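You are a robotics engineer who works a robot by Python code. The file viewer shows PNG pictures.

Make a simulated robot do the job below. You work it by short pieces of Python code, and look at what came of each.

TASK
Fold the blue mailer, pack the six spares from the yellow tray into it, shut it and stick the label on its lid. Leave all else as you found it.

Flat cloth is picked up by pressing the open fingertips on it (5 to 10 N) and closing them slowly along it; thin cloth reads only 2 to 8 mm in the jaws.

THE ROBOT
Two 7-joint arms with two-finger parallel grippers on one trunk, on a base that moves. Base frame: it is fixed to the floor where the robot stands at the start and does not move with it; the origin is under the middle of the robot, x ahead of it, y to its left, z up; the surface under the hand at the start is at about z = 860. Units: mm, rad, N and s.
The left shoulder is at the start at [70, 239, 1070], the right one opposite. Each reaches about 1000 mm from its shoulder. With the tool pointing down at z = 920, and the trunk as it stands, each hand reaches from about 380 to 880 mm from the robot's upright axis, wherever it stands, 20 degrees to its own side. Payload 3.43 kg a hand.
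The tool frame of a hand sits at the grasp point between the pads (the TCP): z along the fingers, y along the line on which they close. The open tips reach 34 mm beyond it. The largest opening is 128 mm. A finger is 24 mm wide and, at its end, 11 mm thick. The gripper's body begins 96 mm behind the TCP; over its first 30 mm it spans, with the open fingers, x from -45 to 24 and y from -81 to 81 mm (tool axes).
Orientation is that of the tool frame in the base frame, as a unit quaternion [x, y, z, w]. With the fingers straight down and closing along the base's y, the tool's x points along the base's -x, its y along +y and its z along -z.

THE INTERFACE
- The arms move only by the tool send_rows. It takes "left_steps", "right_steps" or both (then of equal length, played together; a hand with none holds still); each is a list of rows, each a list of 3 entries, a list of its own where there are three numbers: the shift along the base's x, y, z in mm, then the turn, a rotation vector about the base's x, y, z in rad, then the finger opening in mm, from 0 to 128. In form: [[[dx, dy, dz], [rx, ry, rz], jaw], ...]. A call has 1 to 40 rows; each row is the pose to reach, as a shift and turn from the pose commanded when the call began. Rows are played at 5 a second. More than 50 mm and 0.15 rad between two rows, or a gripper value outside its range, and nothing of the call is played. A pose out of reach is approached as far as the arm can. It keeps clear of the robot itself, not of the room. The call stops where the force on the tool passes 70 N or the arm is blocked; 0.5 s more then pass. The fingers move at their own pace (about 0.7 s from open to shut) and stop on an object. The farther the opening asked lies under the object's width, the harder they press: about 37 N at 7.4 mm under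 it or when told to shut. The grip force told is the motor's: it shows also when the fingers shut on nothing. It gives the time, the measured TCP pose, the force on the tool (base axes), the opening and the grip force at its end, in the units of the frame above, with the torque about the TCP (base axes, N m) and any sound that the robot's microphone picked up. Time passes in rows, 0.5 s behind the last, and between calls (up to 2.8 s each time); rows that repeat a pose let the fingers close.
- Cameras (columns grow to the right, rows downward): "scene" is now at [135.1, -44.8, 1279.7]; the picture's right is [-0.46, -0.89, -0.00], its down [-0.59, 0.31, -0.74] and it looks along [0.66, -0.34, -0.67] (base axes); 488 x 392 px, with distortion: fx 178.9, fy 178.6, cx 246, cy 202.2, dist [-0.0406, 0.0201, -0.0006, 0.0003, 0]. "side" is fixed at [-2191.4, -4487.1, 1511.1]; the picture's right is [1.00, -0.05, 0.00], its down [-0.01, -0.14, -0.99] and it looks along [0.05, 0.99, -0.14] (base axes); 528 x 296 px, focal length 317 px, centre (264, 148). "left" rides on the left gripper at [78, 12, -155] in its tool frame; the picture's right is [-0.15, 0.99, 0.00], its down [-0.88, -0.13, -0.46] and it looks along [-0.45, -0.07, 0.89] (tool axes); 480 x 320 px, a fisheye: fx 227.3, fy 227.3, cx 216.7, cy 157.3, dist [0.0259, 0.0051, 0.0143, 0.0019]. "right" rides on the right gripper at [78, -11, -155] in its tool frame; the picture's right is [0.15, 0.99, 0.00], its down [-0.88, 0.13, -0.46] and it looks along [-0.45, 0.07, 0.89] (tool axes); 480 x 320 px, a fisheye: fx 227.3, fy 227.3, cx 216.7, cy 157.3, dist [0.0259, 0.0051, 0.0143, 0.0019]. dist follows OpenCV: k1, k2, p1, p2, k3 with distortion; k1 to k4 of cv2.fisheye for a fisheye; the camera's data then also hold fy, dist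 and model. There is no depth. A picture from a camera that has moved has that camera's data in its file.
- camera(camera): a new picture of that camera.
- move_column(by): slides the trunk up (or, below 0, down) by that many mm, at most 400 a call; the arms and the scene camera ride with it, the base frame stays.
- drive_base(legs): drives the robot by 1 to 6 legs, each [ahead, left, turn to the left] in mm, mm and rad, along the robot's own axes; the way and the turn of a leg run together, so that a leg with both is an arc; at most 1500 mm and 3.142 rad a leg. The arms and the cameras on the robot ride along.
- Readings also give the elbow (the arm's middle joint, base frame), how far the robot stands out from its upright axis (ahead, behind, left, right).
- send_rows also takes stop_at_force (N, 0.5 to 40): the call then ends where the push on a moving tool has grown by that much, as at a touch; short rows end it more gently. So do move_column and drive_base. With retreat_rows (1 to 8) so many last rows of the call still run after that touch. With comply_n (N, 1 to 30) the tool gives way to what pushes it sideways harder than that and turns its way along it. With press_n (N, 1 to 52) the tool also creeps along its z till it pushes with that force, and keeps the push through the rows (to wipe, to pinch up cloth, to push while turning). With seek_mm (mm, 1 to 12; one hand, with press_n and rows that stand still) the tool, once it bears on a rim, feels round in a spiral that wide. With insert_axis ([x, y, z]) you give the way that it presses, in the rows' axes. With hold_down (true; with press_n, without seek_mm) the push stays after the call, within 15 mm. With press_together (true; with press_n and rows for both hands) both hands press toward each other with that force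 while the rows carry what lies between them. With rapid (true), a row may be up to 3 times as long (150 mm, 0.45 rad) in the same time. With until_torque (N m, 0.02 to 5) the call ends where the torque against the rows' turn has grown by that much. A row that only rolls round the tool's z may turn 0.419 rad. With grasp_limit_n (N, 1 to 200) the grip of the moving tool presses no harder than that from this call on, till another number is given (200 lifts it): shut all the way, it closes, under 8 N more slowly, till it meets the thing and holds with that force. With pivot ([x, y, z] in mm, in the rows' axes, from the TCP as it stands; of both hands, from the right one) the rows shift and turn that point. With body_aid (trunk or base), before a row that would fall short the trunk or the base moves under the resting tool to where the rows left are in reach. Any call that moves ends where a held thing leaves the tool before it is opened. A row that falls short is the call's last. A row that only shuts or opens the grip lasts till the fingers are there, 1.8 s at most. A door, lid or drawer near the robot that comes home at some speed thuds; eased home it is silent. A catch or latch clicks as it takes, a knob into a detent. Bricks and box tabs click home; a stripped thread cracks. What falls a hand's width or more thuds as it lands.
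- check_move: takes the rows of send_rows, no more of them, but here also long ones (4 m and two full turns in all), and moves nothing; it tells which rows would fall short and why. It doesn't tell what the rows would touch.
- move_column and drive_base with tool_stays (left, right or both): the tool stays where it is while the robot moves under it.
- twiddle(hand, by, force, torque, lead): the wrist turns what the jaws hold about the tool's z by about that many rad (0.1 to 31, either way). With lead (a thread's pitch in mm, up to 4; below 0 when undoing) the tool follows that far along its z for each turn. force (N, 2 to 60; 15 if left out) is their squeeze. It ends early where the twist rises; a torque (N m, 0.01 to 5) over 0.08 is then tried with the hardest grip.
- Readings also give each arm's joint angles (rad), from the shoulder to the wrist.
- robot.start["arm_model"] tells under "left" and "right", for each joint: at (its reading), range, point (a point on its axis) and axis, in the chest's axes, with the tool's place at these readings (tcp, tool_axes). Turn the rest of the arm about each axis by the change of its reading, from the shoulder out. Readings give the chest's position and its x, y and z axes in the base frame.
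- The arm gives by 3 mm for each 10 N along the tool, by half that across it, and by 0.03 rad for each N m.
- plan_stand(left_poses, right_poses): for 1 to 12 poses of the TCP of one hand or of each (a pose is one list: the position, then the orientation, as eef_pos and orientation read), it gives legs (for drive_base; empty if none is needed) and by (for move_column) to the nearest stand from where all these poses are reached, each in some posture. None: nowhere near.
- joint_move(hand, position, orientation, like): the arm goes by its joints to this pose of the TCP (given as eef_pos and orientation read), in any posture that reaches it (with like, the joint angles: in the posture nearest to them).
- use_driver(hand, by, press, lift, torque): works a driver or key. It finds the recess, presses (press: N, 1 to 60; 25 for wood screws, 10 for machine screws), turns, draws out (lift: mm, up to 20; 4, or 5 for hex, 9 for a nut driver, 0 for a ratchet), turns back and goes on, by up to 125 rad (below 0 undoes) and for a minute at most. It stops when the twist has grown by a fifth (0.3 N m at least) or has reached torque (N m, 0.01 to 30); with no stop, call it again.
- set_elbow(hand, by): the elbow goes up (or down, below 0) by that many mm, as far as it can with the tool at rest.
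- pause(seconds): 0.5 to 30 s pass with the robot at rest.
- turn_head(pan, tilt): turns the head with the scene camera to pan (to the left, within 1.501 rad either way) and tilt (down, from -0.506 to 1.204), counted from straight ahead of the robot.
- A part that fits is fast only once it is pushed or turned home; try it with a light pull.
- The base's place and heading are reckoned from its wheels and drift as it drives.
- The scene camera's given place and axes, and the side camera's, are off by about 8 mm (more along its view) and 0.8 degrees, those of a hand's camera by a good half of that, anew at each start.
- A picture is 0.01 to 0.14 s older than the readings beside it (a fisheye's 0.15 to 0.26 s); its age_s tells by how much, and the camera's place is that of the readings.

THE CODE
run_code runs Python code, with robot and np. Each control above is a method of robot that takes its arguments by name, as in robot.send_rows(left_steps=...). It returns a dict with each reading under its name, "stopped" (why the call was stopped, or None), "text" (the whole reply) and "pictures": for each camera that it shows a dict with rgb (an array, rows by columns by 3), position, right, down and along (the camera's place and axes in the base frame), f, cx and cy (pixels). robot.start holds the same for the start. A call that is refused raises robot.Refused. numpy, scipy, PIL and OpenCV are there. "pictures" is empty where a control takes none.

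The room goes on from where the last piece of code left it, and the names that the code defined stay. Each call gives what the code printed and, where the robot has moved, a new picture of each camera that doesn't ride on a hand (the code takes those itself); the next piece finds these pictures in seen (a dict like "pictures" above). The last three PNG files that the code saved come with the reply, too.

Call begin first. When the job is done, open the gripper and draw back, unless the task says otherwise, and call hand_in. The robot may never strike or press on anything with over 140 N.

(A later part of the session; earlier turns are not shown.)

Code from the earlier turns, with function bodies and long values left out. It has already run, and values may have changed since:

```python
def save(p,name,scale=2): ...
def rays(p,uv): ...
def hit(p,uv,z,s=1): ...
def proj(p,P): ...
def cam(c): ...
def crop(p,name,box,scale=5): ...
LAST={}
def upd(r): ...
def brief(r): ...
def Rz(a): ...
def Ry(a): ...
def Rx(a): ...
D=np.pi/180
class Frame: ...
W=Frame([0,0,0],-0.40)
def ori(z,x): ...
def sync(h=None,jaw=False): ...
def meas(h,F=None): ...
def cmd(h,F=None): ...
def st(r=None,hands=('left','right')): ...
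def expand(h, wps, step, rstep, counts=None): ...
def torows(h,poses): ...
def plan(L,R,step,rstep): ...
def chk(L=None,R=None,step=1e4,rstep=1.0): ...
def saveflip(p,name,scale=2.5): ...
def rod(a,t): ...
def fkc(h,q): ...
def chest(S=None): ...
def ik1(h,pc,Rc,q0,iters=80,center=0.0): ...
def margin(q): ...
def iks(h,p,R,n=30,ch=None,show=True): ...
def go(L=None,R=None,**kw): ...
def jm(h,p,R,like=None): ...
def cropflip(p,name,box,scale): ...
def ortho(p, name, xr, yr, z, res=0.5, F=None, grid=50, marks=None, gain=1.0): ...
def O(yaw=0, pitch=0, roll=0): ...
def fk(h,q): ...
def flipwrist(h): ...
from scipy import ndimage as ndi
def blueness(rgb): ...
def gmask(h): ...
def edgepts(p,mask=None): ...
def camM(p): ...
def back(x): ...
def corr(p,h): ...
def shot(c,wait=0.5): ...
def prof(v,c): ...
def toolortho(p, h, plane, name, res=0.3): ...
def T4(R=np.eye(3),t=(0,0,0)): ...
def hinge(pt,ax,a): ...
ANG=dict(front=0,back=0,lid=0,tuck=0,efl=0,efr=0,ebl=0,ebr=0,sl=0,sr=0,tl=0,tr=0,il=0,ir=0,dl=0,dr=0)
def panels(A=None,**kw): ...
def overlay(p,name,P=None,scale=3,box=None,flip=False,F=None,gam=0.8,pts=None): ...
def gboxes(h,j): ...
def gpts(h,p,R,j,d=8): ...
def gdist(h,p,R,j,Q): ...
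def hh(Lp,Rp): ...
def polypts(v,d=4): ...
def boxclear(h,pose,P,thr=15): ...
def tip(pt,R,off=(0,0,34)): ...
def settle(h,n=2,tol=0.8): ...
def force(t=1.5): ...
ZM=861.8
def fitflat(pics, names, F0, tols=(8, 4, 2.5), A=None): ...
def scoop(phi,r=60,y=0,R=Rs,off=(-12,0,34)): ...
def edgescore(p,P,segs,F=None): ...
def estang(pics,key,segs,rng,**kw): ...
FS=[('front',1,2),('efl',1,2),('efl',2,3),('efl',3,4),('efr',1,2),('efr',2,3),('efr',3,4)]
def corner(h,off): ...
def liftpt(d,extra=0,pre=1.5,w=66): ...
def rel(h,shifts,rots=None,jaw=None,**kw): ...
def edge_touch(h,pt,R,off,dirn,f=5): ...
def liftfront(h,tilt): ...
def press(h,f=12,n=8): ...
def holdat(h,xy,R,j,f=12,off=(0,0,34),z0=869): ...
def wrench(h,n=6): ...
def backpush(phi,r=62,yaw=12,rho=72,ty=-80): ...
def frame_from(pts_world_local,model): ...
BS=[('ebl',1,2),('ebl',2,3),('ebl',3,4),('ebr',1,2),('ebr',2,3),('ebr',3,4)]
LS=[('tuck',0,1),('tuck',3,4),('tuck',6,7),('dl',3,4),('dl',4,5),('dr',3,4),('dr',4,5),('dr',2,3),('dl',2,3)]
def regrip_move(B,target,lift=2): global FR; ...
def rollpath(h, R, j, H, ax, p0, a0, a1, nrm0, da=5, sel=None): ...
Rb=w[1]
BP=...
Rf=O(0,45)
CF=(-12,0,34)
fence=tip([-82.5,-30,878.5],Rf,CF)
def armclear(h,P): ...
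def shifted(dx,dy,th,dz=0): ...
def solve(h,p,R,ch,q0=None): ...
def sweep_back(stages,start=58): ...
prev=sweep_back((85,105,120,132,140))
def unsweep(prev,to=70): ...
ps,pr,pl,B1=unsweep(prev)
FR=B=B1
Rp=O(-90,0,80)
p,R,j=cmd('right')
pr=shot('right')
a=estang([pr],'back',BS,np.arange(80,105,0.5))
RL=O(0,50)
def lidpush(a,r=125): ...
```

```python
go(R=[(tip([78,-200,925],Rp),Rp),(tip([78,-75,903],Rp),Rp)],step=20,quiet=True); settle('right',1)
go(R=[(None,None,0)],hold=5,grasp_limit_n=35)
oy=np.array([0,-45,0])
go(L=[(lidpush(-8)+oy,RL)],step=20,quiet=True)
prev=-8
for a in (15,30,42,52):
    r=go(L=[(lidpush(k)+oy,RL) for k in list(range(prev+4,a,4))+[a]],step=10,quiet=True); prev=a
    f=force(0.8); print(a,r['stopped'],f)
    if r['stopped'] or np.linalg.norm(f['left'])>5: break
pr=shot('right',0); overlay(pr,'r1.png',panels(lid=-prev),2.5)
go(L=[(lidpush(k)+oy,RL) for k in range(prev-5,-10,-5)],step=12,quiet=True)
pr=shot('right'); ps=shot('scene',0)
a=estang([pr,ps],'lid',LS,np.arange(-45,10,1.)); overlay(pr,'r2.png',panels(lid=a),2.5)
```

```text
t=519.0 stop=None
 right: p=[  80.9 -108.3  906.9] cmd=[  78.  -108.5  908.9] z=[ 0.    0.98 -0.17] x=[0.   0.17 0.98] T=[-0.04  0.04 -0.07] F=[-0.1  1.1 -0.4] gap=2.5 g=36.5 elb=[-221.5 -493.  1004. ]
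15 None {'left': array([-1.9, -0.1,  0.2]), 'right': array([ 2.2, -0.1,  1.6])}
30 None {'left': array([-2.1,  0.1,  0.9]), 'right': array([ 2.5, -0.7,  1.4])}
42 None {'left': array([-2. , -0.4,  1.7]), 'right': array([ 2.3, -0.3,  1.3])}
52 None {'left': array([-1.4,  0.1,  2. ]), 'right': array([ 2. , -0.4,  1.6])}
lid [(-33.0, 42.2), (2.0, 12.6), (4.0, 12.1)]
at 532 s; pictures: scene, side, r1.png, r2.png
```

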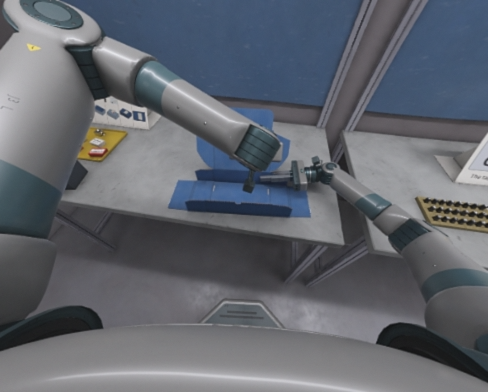

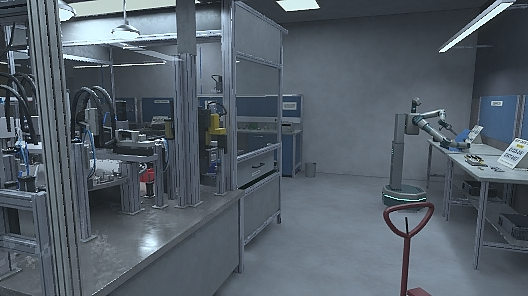

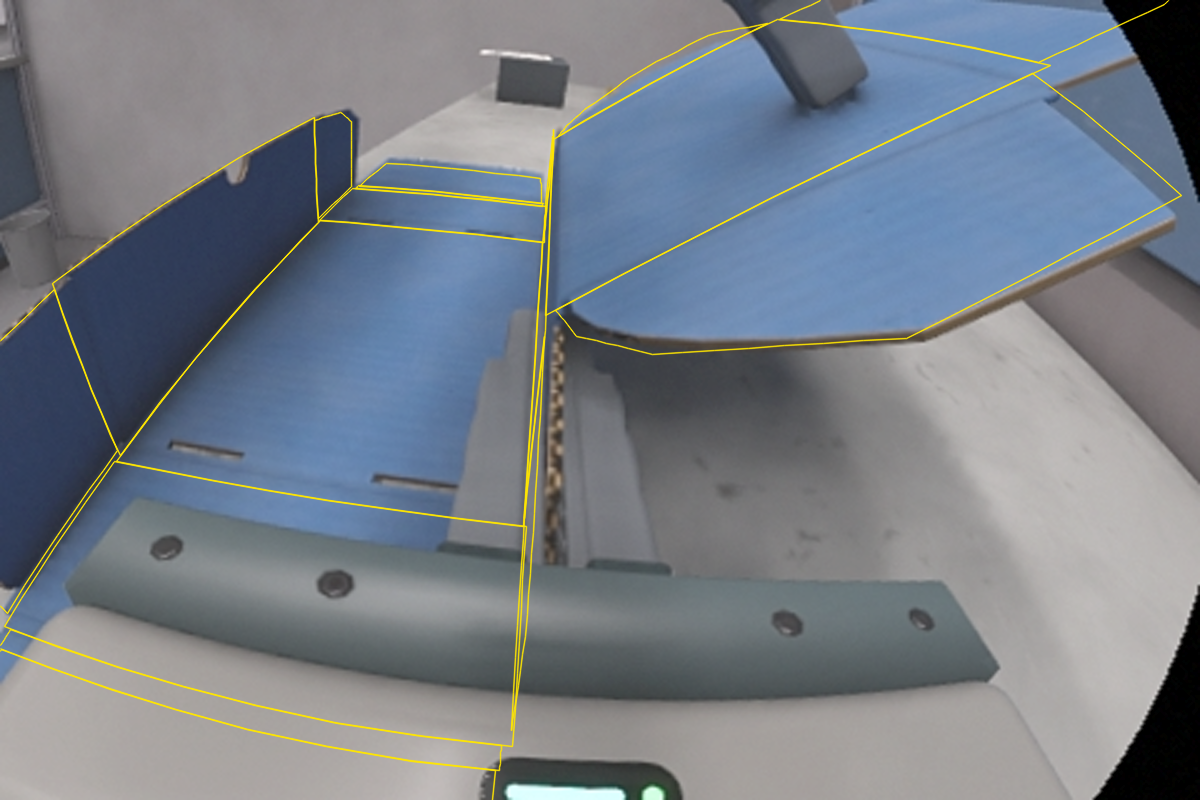

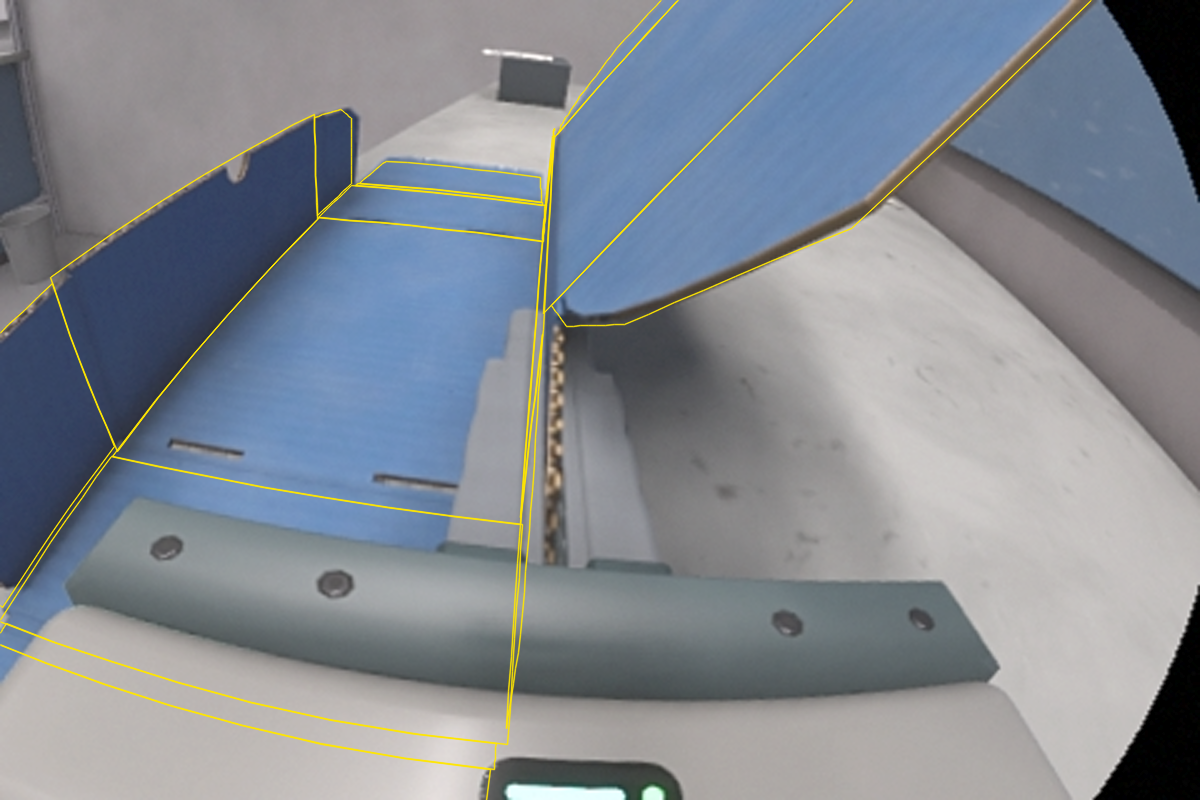

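```python
ANG['lid']=-31
go(R=[(None,None,44)],hold=3,quiet=True)
go(R=[(tip([80,-225,930],Rp),Rp)],L=[([-40,60,1070],O(0,25))],step=20,quiet=True)
go(R=[(tip([40,-260,950],Rp),Rp)],L=[([-10,120,1050],O(-90,0,-10),128)],quiet=True)
go(R=[(tip([0,-290,960],Rp),Rp,128)],quiet=True)
pr=shot('right'); ps=shot('scene',0); pl=shot('left',0)
FR=B=fitflat([ps,pl,pr],['il','ir'],B)
def fitang(pics,keys,segs,span=6,iters=2,step=0.5):
    for it in range(iters):
        for k in keys:
            rng=np.arange(ANG[k]-span,ANG[k]+span+1e-6,step)
            s=np.array([sum(edgescore(p,panels(**{k:a}),segs[k]) for p in pics) for a in rng]); s=ndi.gaussian_filter1d(s,1.5/step)
            ANG[k]=float(rng[np.argmax(s)])
    print({k:ANG[k] for k in keys})
fitang([pr,pl],['front','back','lid'],dict(front=FS,back=BS,lid=LS))
overlay(pr,'r1.png',panels(),2.5); overlay(pl,'r2.png',panels(),2.5)
```

```text
shift [ 0.48  5.45 -0.25] 361 0.8864854522065201
{'front': 92.0, 'back': 88.5, 'lid': -31.5}
at 540 s; pictures: scene, side, r1.png, r2.png
```

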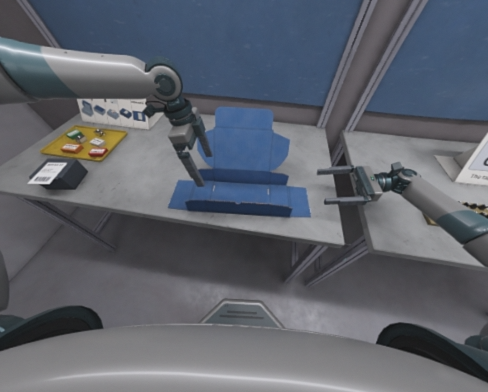

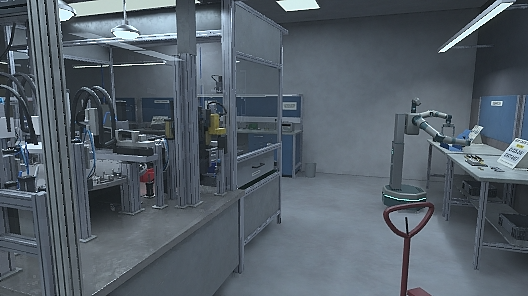

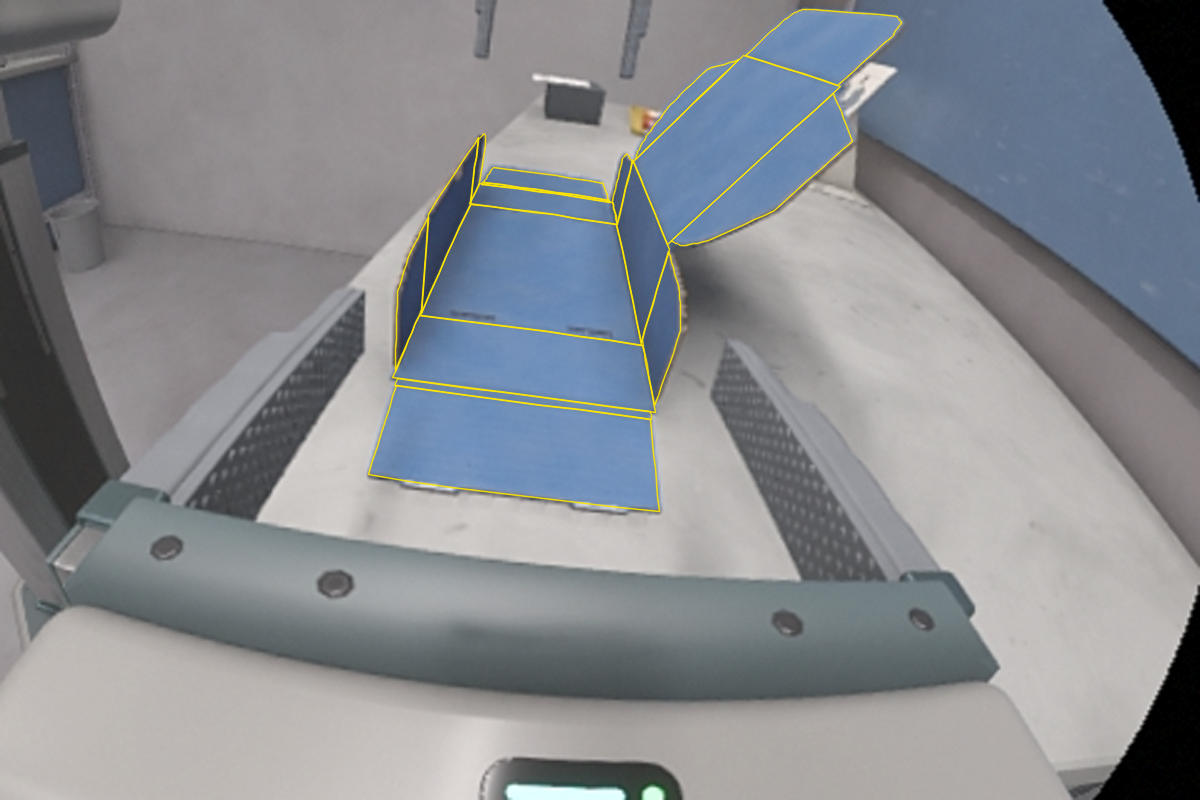

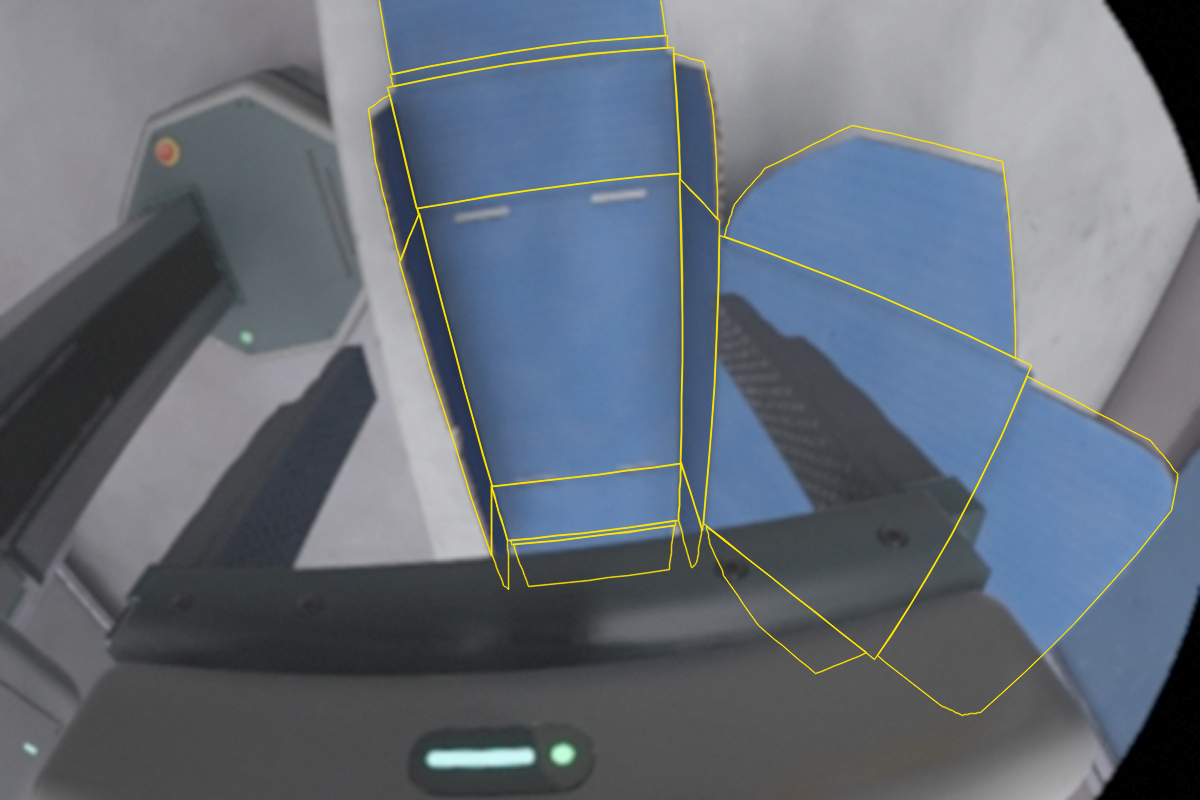

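```python
def earplan(h,fb,r0=62,ztip=884,roll=25):
    s=1 if h=='left' else -1      # side
    f=1 if fb=='b' else -1        # back/front
    R=O(-s*90,0,-s*roll)
    H=np.array([f*79.2,s*117.6,0]); ax=np.array([0,0,s*f*1.0]); n0=np.array([f,0,0.])
    # inner low corner of the finger at radius r0
    L=gpts(h,np.zeros(3),R,0,3); low=L[(L@R)[:,2]>33]
    c=low[np.argmax(-low@n0-s*low[:,1])]
    p0=H+[f*1.5,s*r0,0]-c; p0[2]=ztip-low[:,2].min()
    P=rollpath(h,R,0,H,ax,p0,0,155,n0,sel=lambda Q:Q[:,2]<ztip+22)
    return R,P,n0
HOLD={'left':O(-90),'right':O(90)}
for fb in 'bf':
    R,P,n0=earplan('right',fb); k='e'+fb+'r'
    for a in (0,30,60,90,120,140):
        print(k,a,P[a],boxclear('right',(P[a],R,0),panels(**{k:a}),8),round(hh(([0,15,898],HOLD['left'],90),(P[a],R,0))))
    print(boxclear('right',(P[0]+n0*10,R,0),panels(),10))
print(boxclear('left',([0,15,898],HOLD['left'],90),panels(ebr=140,efr=140),25))
```

```text
ebr 0 [  91.7 -204.8  919.9] {'ebr': (0.0, 5)} 182
ebr 30 [  60.5 -197.3  919.9] {'ebr': (1.1, 5)} 169
ebr 60 [  37.3 -175.1  919.9] {'ebr': (1.9, 5)} 145
ebr 90 [  28.2 -144.3  919.9] {'ebr': (1.5, 7)} 114
ebr 120 [  32.8 -124.1  919.9] {'ebr': (2.1, 7)} 94
ebr 140 [  41.3 -113.2  919.9] {'ebr': (2.2, 7)} 83
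{}
efr 0 [ -91.7 -204.8  919.9] {'efr': (2.5, 7)} 182
efr 30 [ -60.5 -197.3  919.9] {'efr': (2.7, 7)} 169
efr 60 [ -37.3 -175.1  919.9] {'efr': (2.1, 7)} 145
efr 90 [ -28.2 -144.3  919.9] {'efr': (1.5, 7)} 114
efr 120 [ -32.8 -124.1  919.9] {'efr': (1.4, 5)} 94
efr 140 [ -41.3 -113.2  919.9] {'efr': (1.1, 5)} 83
{}
{'floor': (2.2, 5), 'front': (14.6, 8), 'back': (18.4, 6), 'lid': (19.2, 6)}
at 540 s; pictures: none, as the robot has not moved
```

```python
def earsegs(k): return [(k,1,2),(k,2,3),(k,3,4)]
def fold_ear(h,fb,amax=136,start=0,plan=None):
    K=h[0].upper(); R,P,n0=plan or earplan(h,fb); s=1 if h=='left' else -1
    if start==0:
        go(**{K:[(P[0]+n0*10+[0,s*70,40],R,0),(P[0]+n0*8,R)]},step=20,quiet=True); settle(h,1,1.5)
    go(**{K:[(P[a],R) for a in list(range(start,amax,6))+[amax]]},step=10,hold=2,quiet=True); print(force(0.6),meas(h)[0]-P[amax])
    go(**{K:[(P[a],R) for a in range(amax-8,65,-8)]},step=12,quiet=True)
    return R,P,n0
go(L=[([-3,40,1010],HOLD['left'],84)],R=[([60,-300,1020],O(0,0,40),0)],quiet=True)
go(R=[([100,-300,980],O(90,0,25),0)],quiet=True)
holdat('left',(-3,15),HOLD['left'],84,f=10)
pl_=fold_ear('right','b')
pr=shot('right'); pl=shot('left',0); ps=shot('scene',0)
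ANG['ebr']=estang([pr,pl],'ebr',earsegs('ebr'),np.arange(70,115,1.))
overlay(pr,'r1.png',panels(),2.5); overlay(pl,'r2.png',panels(),2.5)
```

```text
t=552.7 stop=None
 left: p=[ -3.5  17.1 895.8] cmd=[ -3.5  17.1 895.8] z=[ 0.  0. -1.] x=[-0.  1.  0.] T=[ 0.06  0.08 -0.01] F=[-0.2  1.7 10.8] gap=84.4 g=0.1 elb=[ -94.2  321.1 1254.2]
{'left': array([-1.5,  0.9, 10.5]), 'right': array([-0. , -1.9,  0.3])} [-0.6  0.6  1.1]
ebr [(83.0, 7.2), (90.0, 7.2), (97.0, 6.1)]
at 564 s; pictures: scene, side, r1.png, r2.png
```

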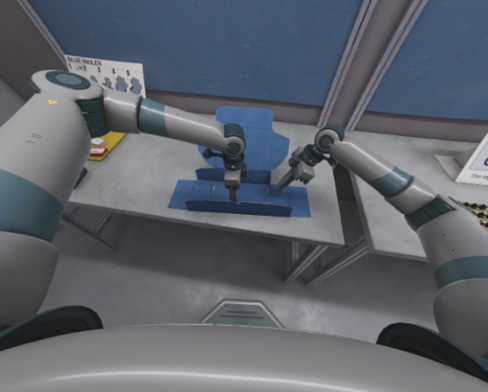

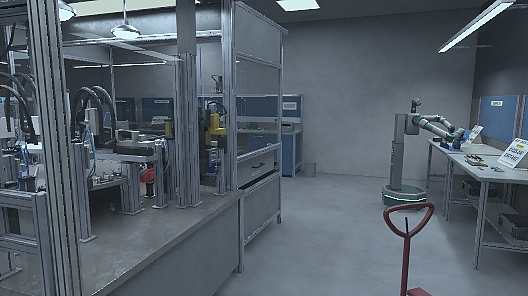

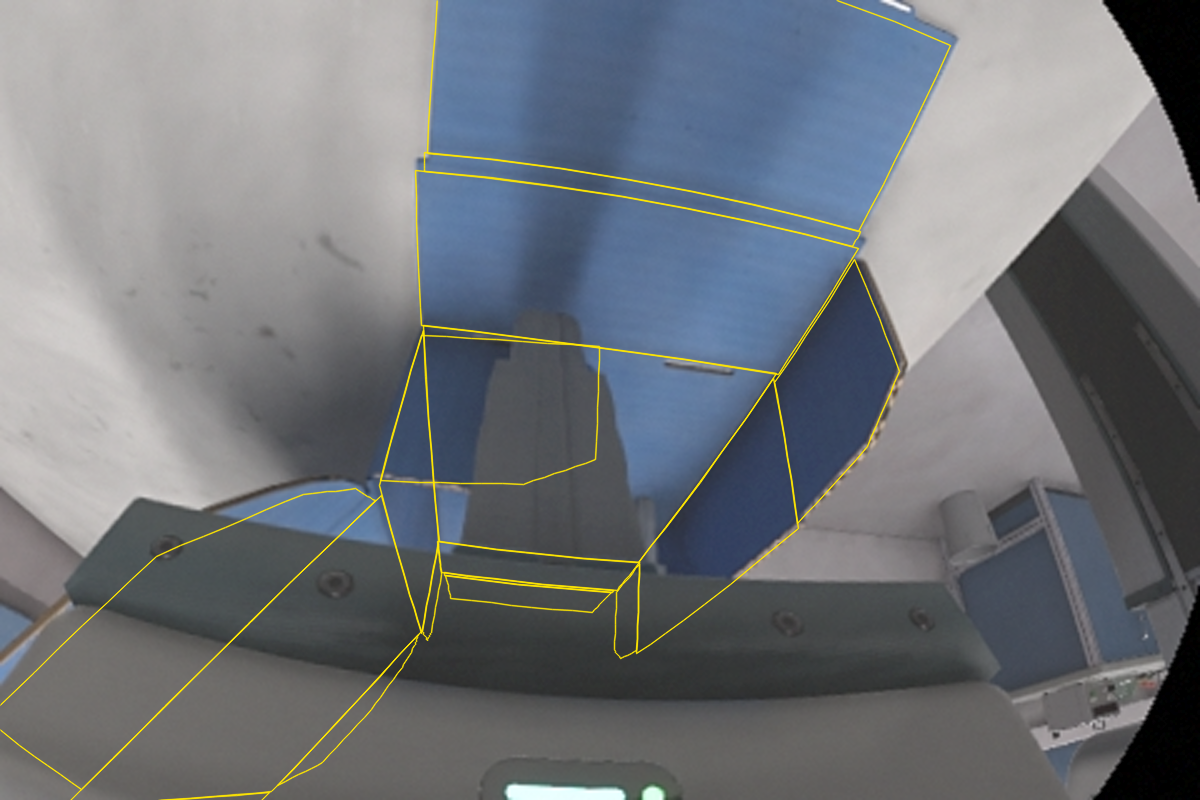

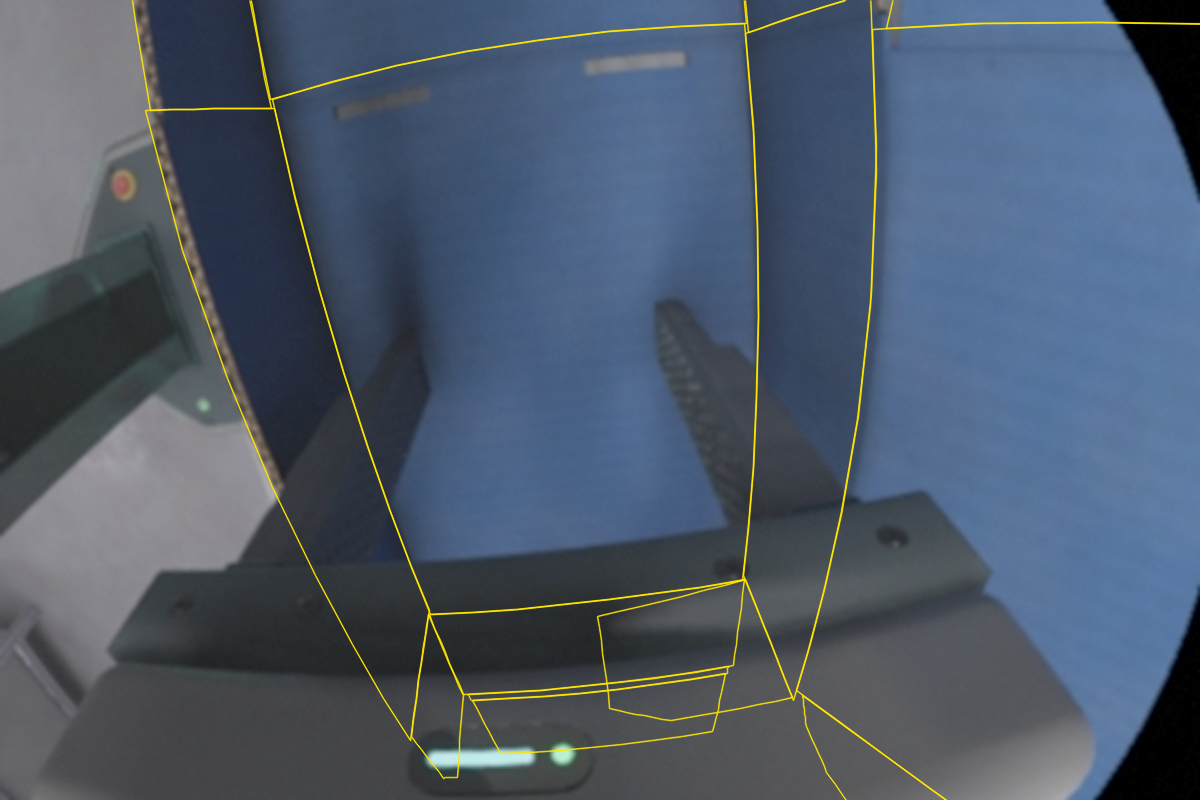

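```python
R=pl_[0]
go(R=[([30,-270,950],R),([-100,-275,960],R)],quiet=True)
pl2=fold_ear('right','f')
go(R=[([-20,-200,1010],R),([0,-150,1010],O(90,0,0),128)],quiet=True)
pr=shot('right'); ps=shot('scene',0)
for k in ('ebr','efr'): ANG[k]=estang([pr],k,earsegs(k),np.arange(70,115,1.))
overlay(pr,'r1.png',panels(),4,box=(100,30,380,240))
```

```text
{'left': array([-1.1,  0.5, 11.1]), 'right': array([ 1.5, -0.6,  1.5])} [1.6 1.3 0.7]
ebr [(92.0, 18.7), (88.0, 17.8), (111.0, 2.4)]
efr [(92.0, 17.7), (89.0, 17.5), (76.0, 7.3)]
at 579 s; pictures: scene, side, r1.png
```

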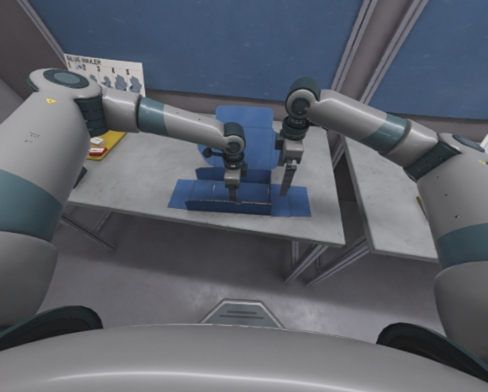

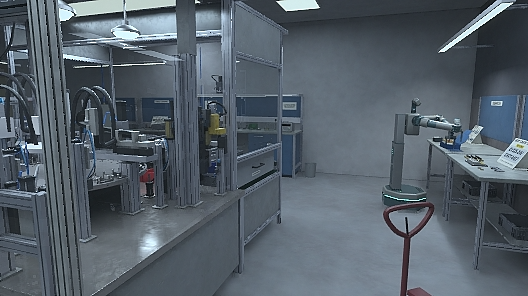

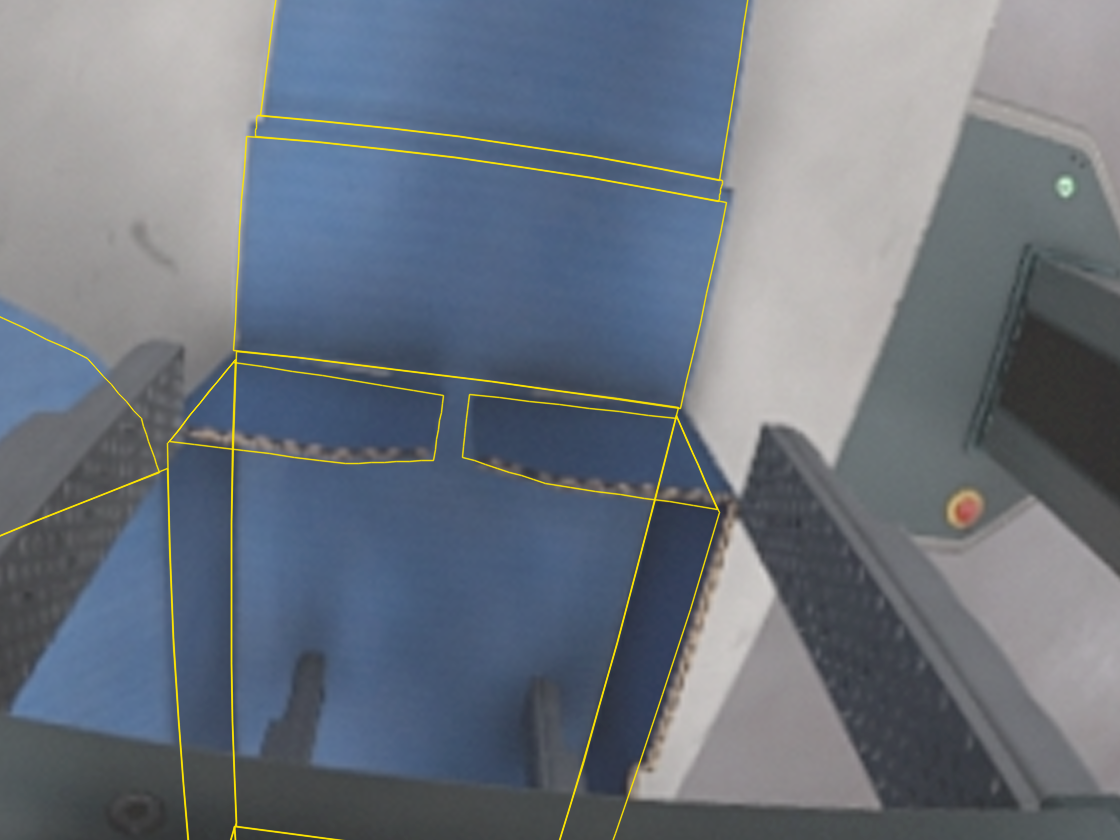

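```python
ANG.update(ebr=91,efr=91,front=90)
p,R,j=cmd('left')
go(L=[(p+[0,0,8],R),(p+[0,0,115],R)],step=25,quiet=True)
go(L=[([0,200,1020],R)],quiet=True)
go(L=[([100,300,990],O(-90,0,-25),0)],R=[([-3,-15,1010],HOLD['right'],84)],quiet=True)
holdat('right',(-3,-15),HOLD['right'],84,f=10)
pl_=fold_ear('left','b',137)
R=pl_[0]
go(L=[([30,270,950],R),([-100,275,960],R)],quiet=True)
pl2=fold_ear('left','f',137)
go(L=[([-20,200,1010],R),([0,150,1010],O(-90,0,0),128)],quiet=True)
pl=shot('left'); ps=shot('scene',0)
for k in ('ebl','efl'): ANG[k]=estang([pl],k,earsegs(k),np.arange(70,115,1.))
overlay(pl,'r1.png',panels(),4,box=(100,30,380,240))
```

```text
t=591.7 stop=None
 right: p=[ -1.  -14.6 897.5] cmd=[ -1.  -14.6 897.5] z=[ 0.  0. -1.] x=[-0.01 -1.    0.  ] T=[-0.01  0.02  0.06] F=[ 1.3 -0.9 10.8] gap=83.8 g=0.0 elb=[ -86.1 -344.2 1132.2]
{'left': array([-1.3,  0.4,  1.1]), 'right': array([ 1.5, -0.7, 10.6])} [0.7 0.9 2.2]
{'left': array([1.2, 0.9, 1. ]), 'right': array([-0.9, -0.9, 11.3])} [ 1.6  0.4 -2.6]
ebl [(90.0, 21.9), (72.0, 4.1)]
efl [(92.0, 23.9), (107.0, 5.8), (71.0, 3.7)]
at 618 s; pictures: scene, side, r1.png
```

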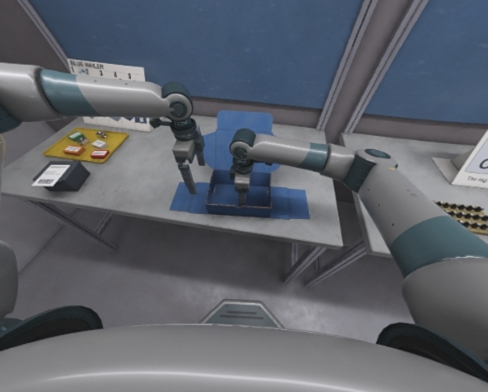

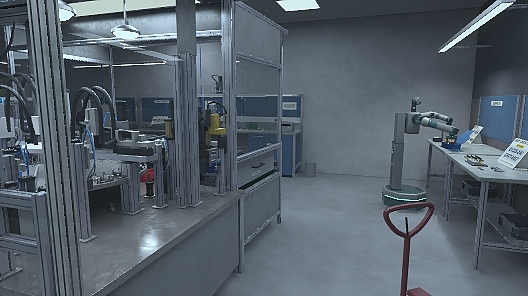

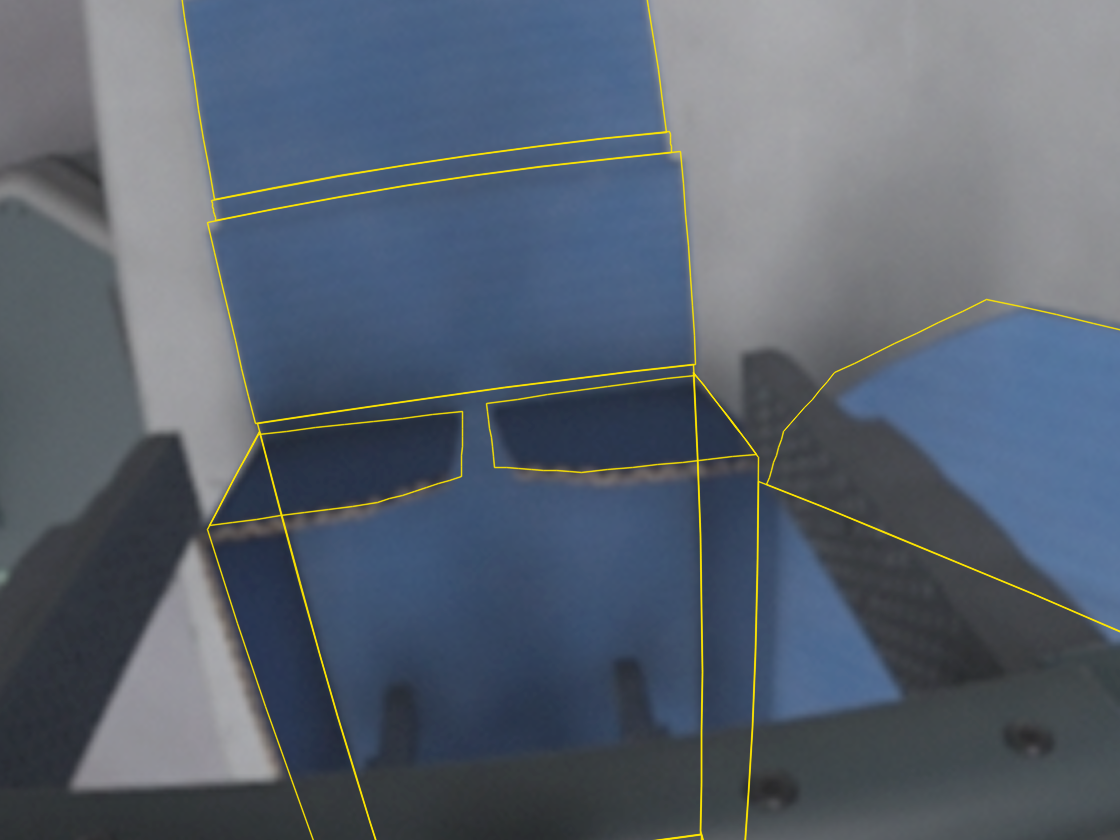

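```python
ANG.update(ebl=90,efl=91)
def sidekw(h,al,be):
    k=h[0]; return {'s'+k:al,'t'+k:be/2,'i'+k:be/2}
def side_pose(h,al,be,r,rho,j,c='c1',x=0):
    s=1 if h=='left' else -1
    u=lambda a:np.array([0,s*np.cos(a*D),np.sin(a*D)]); th=al+be
    n=np.array([0,s*np.sin(th*D),-np.cos(th*D)])
    pt=np.array([x,s*120.8,ZM])+75.2*u(al)+7*u(al+be/2)+r*u(th)+1.5*n
    R=O(0,0,-s*rho)
    if j is None:   # outer pad on the outer wall
        j=(122.6-s*pt[1])/np.cos(rho*D)
    off=(0,-s*(j/2+11),34) if c=='c1' else (0,-s*j/2,34)
    return (tip(pt,R,off),R,float(j))
SA=[(9,2,48,55,0),(15,8,48,55,0),(22,14,48,55,0),(30,20,48,55,0),(40,24,48,53,0),(50,25,48,50,0),(60,25,48,47,0),(70,25,48,44,0),(80,25,48,40,0),(90,26,49,35,0)]
SB=[(90,34,51,31,10),(90,42,53,27,20),(90,50,55,24,30),(90,58,57,21,40),(90,66,59,18,48),(90,74,61,15,56),(90,82,62,13,60)]
SC=[(90,90,52,11,64,'c2'),(90,98,52,8,60,'c2'),(90,108,52,4,None,'c2'),(90,120,52,0,None,'c2'),(90,130,52,0,None,'c2'),(90,140,52,0,None,'c2'),(90,148,52,0,None,'c2'),(90,156,52,0,None,'c2'),(90,163,52,0,None,'c2'),(90,170,52,0,None,'c2')]
for w in SA[::3]+SB+SC:
    ps_=side_pose('left',*w)
    print(w,ps_[0],round(ps_[2]),boxclear('left',ps_,panels(**sidekw('left',w[0],w[1])),6),round(hh(ps_,([-3,-60,897],HOLD['right'],84))),round(gpts('left',*ps_)[:,2].min()-860))
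```

```text
(9, 2, 48, 55, 0) [  0.  283.5 893. ] 0 {'il': (-5.3, 7)} 287 4
(30, 20, 48, 55, 0) [  0.  257.5 950.2] 0 {'il': (1.5, 7)} 244 62
(60, 25, 48, 47, 0) [  0.  198.6 996.4] 0 {'il': (1.5, 7)} 182 105
(90, 26, 49, 35, 0) [   0.   127.6 1010.1] 0 {'il': (1.6, 7)} 114 116
(90, 34, 51, 31, 10) [   0.   122.7 1007.7] 10 {'il': (1.5, 7)} 107 110
(90, 42, 53, 27, 20) [   0.   118.1 1004.7] 20 {'il': (1.6, 7)} 99 105
(90, 50, 55, 24, 30) [   0.   114.3 1000.3] 30 {'il': (1.5, 7)} 93 99
(90, 58, 57, 21, 40) [  0.  111.  995.2] 40 {'il': (1.5, 7)} 87 92
(90, 66, 59, 18, 48) [  0.  107.5 989.8] 48 {'il': (1.6, 7)} 83 87
(90, 74, 61, 15, 56) [  0.  104.8 983.6] 56 {'tl': (5.7, 5), 'il': (1.5, 7)} 79 81
(90, 82, 62, 13, 60) [  0.  102.6 976.3] 60 {'sl': (3.4, 5), 'tl': (3.4, 5), 'il': (0.6, 7)} 73 74
(90, 90, 52, 11, 64, 'c2') [  0.  101.7 970.7] 64 {'sl': (5.9, 5), 'il': (1.5, 7)} 69 69
(90, 98, 52, 8, 60, 'c2') [  0.   98.3 965.3] 60 {'sl': (2.4, 5), 'tl': (3.7, 5), 'il': (1.5, 7)} 61 66
(90, 108, 52, 4, None, 'c2') [  0.   96.3 958.4] 58 {'ebl': (5.0, 5), 'sl': (1.8, 5), 'tl': (2.8, 5), 'il': (1.5, 7)} 52 62
(90, 120, 52, 0, None, 'c2') [  0.   95.8 949.8] 54 {'ebl': (5.0, 5), 'sl': (1.8, 5), 'tl': (1.8, 5), 'il': (1.5, 7)} 43 56
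(90, 130, 52, 0, None, 'c2') [  0.   98.1 941.7] 49 {'ebl': (5.0, 5), 'sl': (1.8, 5), 'tl': (1.8, 5), 'il': (1.5, 7)} 45 48
(90, 140, 52, 0, None, 'c2') [  0.  101.1 934.5] 43 {'ebl': (5.0, 5), 'sl': (1.8, 5), 'tl': (1.8, 5), 'il': (1.5, 7)} 48 41
(90, 148, 52, 0, None, 'c2') [  0.  103.9 929.6] 37 {'ebl': (5.0, 5), 'sl': (1.8, 5), 'tl': (1.8, 5), 'il': (1.5, 7)} 51 36
(90, 156, 52, 0, None, 'c2') [  0.  107.  925.6] 31 {'ebl': (5.0, 5), 'sl': (1.8, 5), 'tl': (1.8, 6), 'il': (1.5, 7)} 55 32
(90, 163, 52, 0, None, 'c2') [  0.  109.9 922.7] 25 {'ebl': (5.0, 5), 'sl': (1.8, 5), 'tl': (1.8, 6), 'il': (1.5, 7)} 59 29
(90, 170, 52, 0, None, 'c2') [  0.  113.  920.7] 19 {'ebl': (5.0, 5), 'sl': (1.8, 5), 'tl': (1.8, 6), 'il': (1.5, 7)} 62 27
at 618 s; pictures: none, as the robot has not moved
```

```python
def pinch_front(h,y=0,lim=25):
    K=h[0].upper(); R=HOLD[h]
    go(**{K:[([-80,y,990],R,40)]},quiet=True); go(**{K:[([-80,y,906],R,40)]},step=25,quiet=True); settle(h,1)
    go(**{K:[(None,None,0)]},hold=5,grasp_limit_n=lim)
    return cmd(h)[0]
def rolled(h,p0,a):
    # h pinches; the side opposite to h rises
    s=1 if h=='left' else -1
    H=np.array([0,s*120.8,860.]); Rr=Rx(-s*a*D)
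    return (H+Rr@(p0-H),Rr@HOLD[h])
p,R,j=cmd('right')
go(R=[(p+[0,0,8],R),(p+[0,0,105],R)],L=[([0,200,1020],O(-70,0),0),([0,330,1010],O(0,0,-20),0)],step=25,quiet=True)
w0=side_pose('left',*SA[0])
go(L=[(w0[0]+[0,60,25],w0[1],0)],quiet=True)
p0=pinch_front('right',-20)
go(R=[rolled('right',p0,a) for a in (3,6,9)],step=6)
pl=shot('left'); ps=shot('scene',0)
overlay(pl,'r1.png',panels(),2.5,flip=True); overlay(ps,'r2.png',None,6,box=(140,100,340,240))
```

```text
t=628.4 stop=None
 right: p=[-80.1 -18.7 905.8] cmd=[-80. -20. 906.] z=[-0.01 -0.   -1.  ] x=[ 0. -1.  0.] T=[ 0.33 -0.01  0.02] F=[-0.3 -0.7  2.6] gap=2.7 g=22.6 elb=[ -95.9 -358.2 1125.7]
t=629.6 stop=None
 right: p=[-79.9 -26.9 921.7] cmd=[-80.  -28.4 921.2] z=[-0.    0.15 -0.99] x=[ 0.   -0.99 -0.15] T=[-0.13 -0.02 -0.02] F=[-0.1  0.4 -0.3] gap=2.7 g=22.7 elb=[-108.5 -398.2 1119.8]
at 630 s; pictures: scene, side, r1.png, r2.png
```

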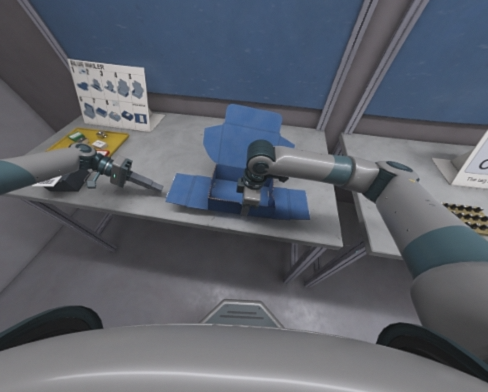

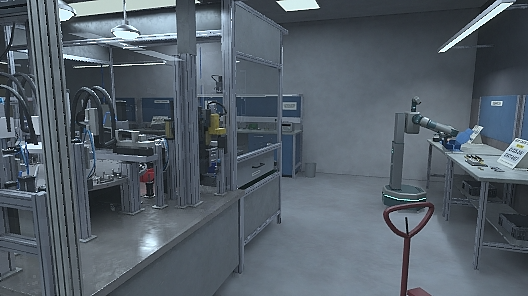

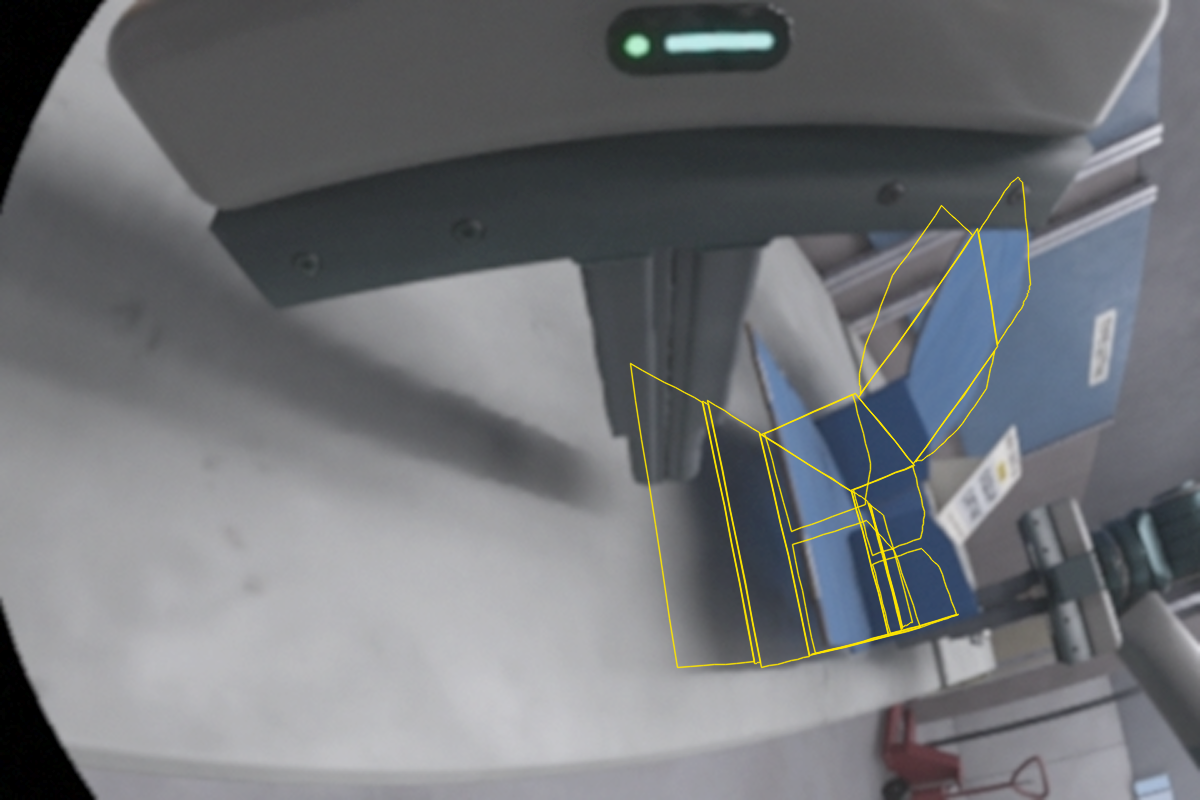

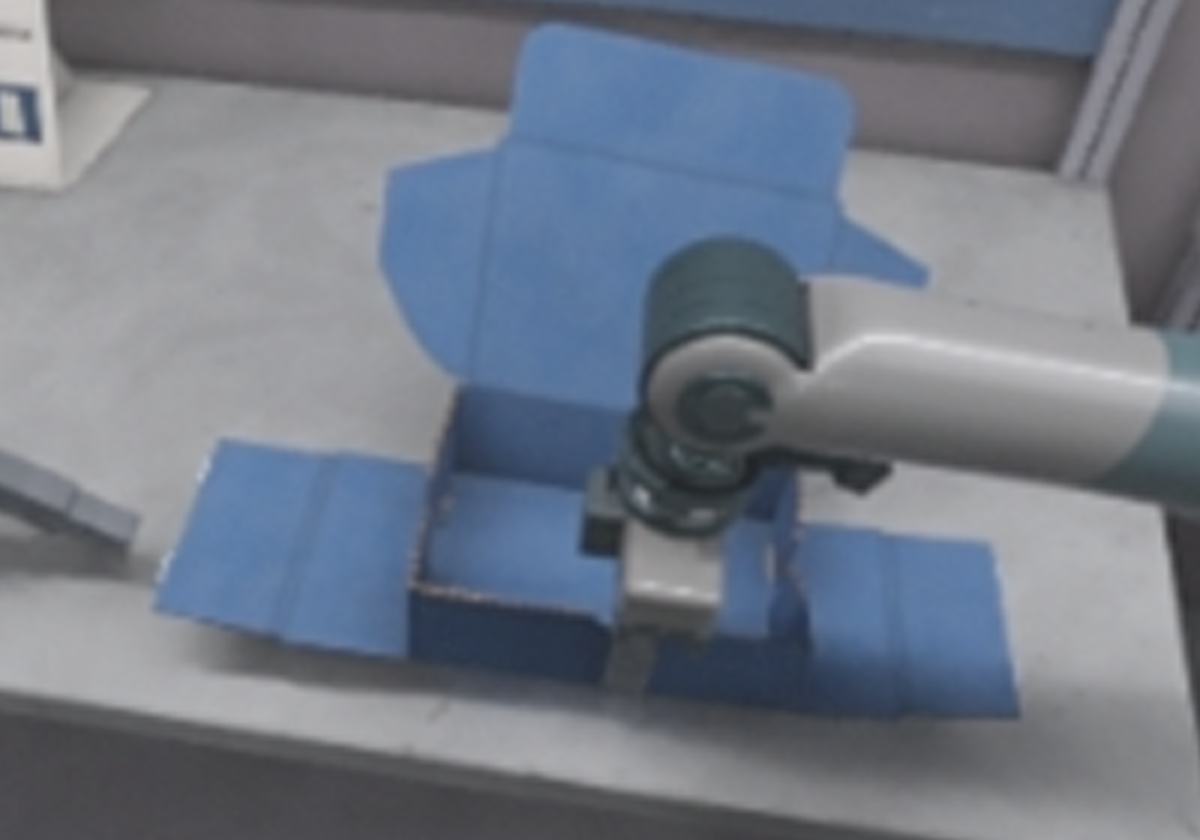

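```python
print(fk('left',LAST['left_joint angles'])[2][3:],B.l(W.b([590,760,0])))
go(L=[(w0[0]+[0,45,2],w0[1]),(w0[0]+[0,0,1],w0[1])],step=15)
go(R=[rolled('right',p0,a) for a in (6,3,0)],step=6)
go(R=[(None,None,40)],hold=3,quiet=True)
go(R=[([-80,-20,990],HOLD['right'],40)],quiet=True)
go(R=[([-3,-60,990],HOLD['right'],84)],quiet=True)
holdat('right',(-3,-60),HOLD['right'],84,f=14,z0=872)
pl=shot('left'); ps=shot('scene',0); pr=shot('right',0)
overlay(pl,'r1.png',panels(**sidekw('left',12,6)),2.5,flip=True); overlay(pr,'r2.png',panels(**sidekw('left',12,6)),2.5)
```

```text
[[-310.5  576.3 1181.4]
 [-207.2  585.7 1137.8]
 [  -1.   537.7 1050.8]
 [  -0.7  492.7 1019.2]] [ 50.3 757.8   0. ]
t=631.8 stop=None
 left: p=[  1.9 284.  892. ] cmd=[  0.  283.5 894. ] z=[ 0.   -0.82 -0.58] x=[-1. -0. -0.] T=[0.   0.03 0.03] F=[ 1.   0.1 -0.4] gap=0.0 g=0.0 elb=[-300.2  561.5 1172.5]
t=632.9 stop=None
 right: p=[-79.7 -19.4 906.6] cmd=[-80. -20. 906.] z=[-0.  0. -1.] x=[ 0. -1. -0.] T=[ 0.02 -0.03  0.  ] F=[0.5 0.  0.3] gap=2.7 g=22.4 elb=[ -94.4 -359.8 1124.9]
t=642.0 stop=None
 right: p=[ -3.2 -59.4 896.8] cmd=[ -3.2 -59.4 896.8] z=[ 0.  0. -1.] x=[ 0. -1.  0.] T=[-0.01 -0.05 -0.05] F=[-2.3 -2.3 13.1] gap=84.2 g=0.0 elb=[-103.2 -384.7 1129.8]
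at 643 s; pictures: scene, side, r1.png, r2.png
```

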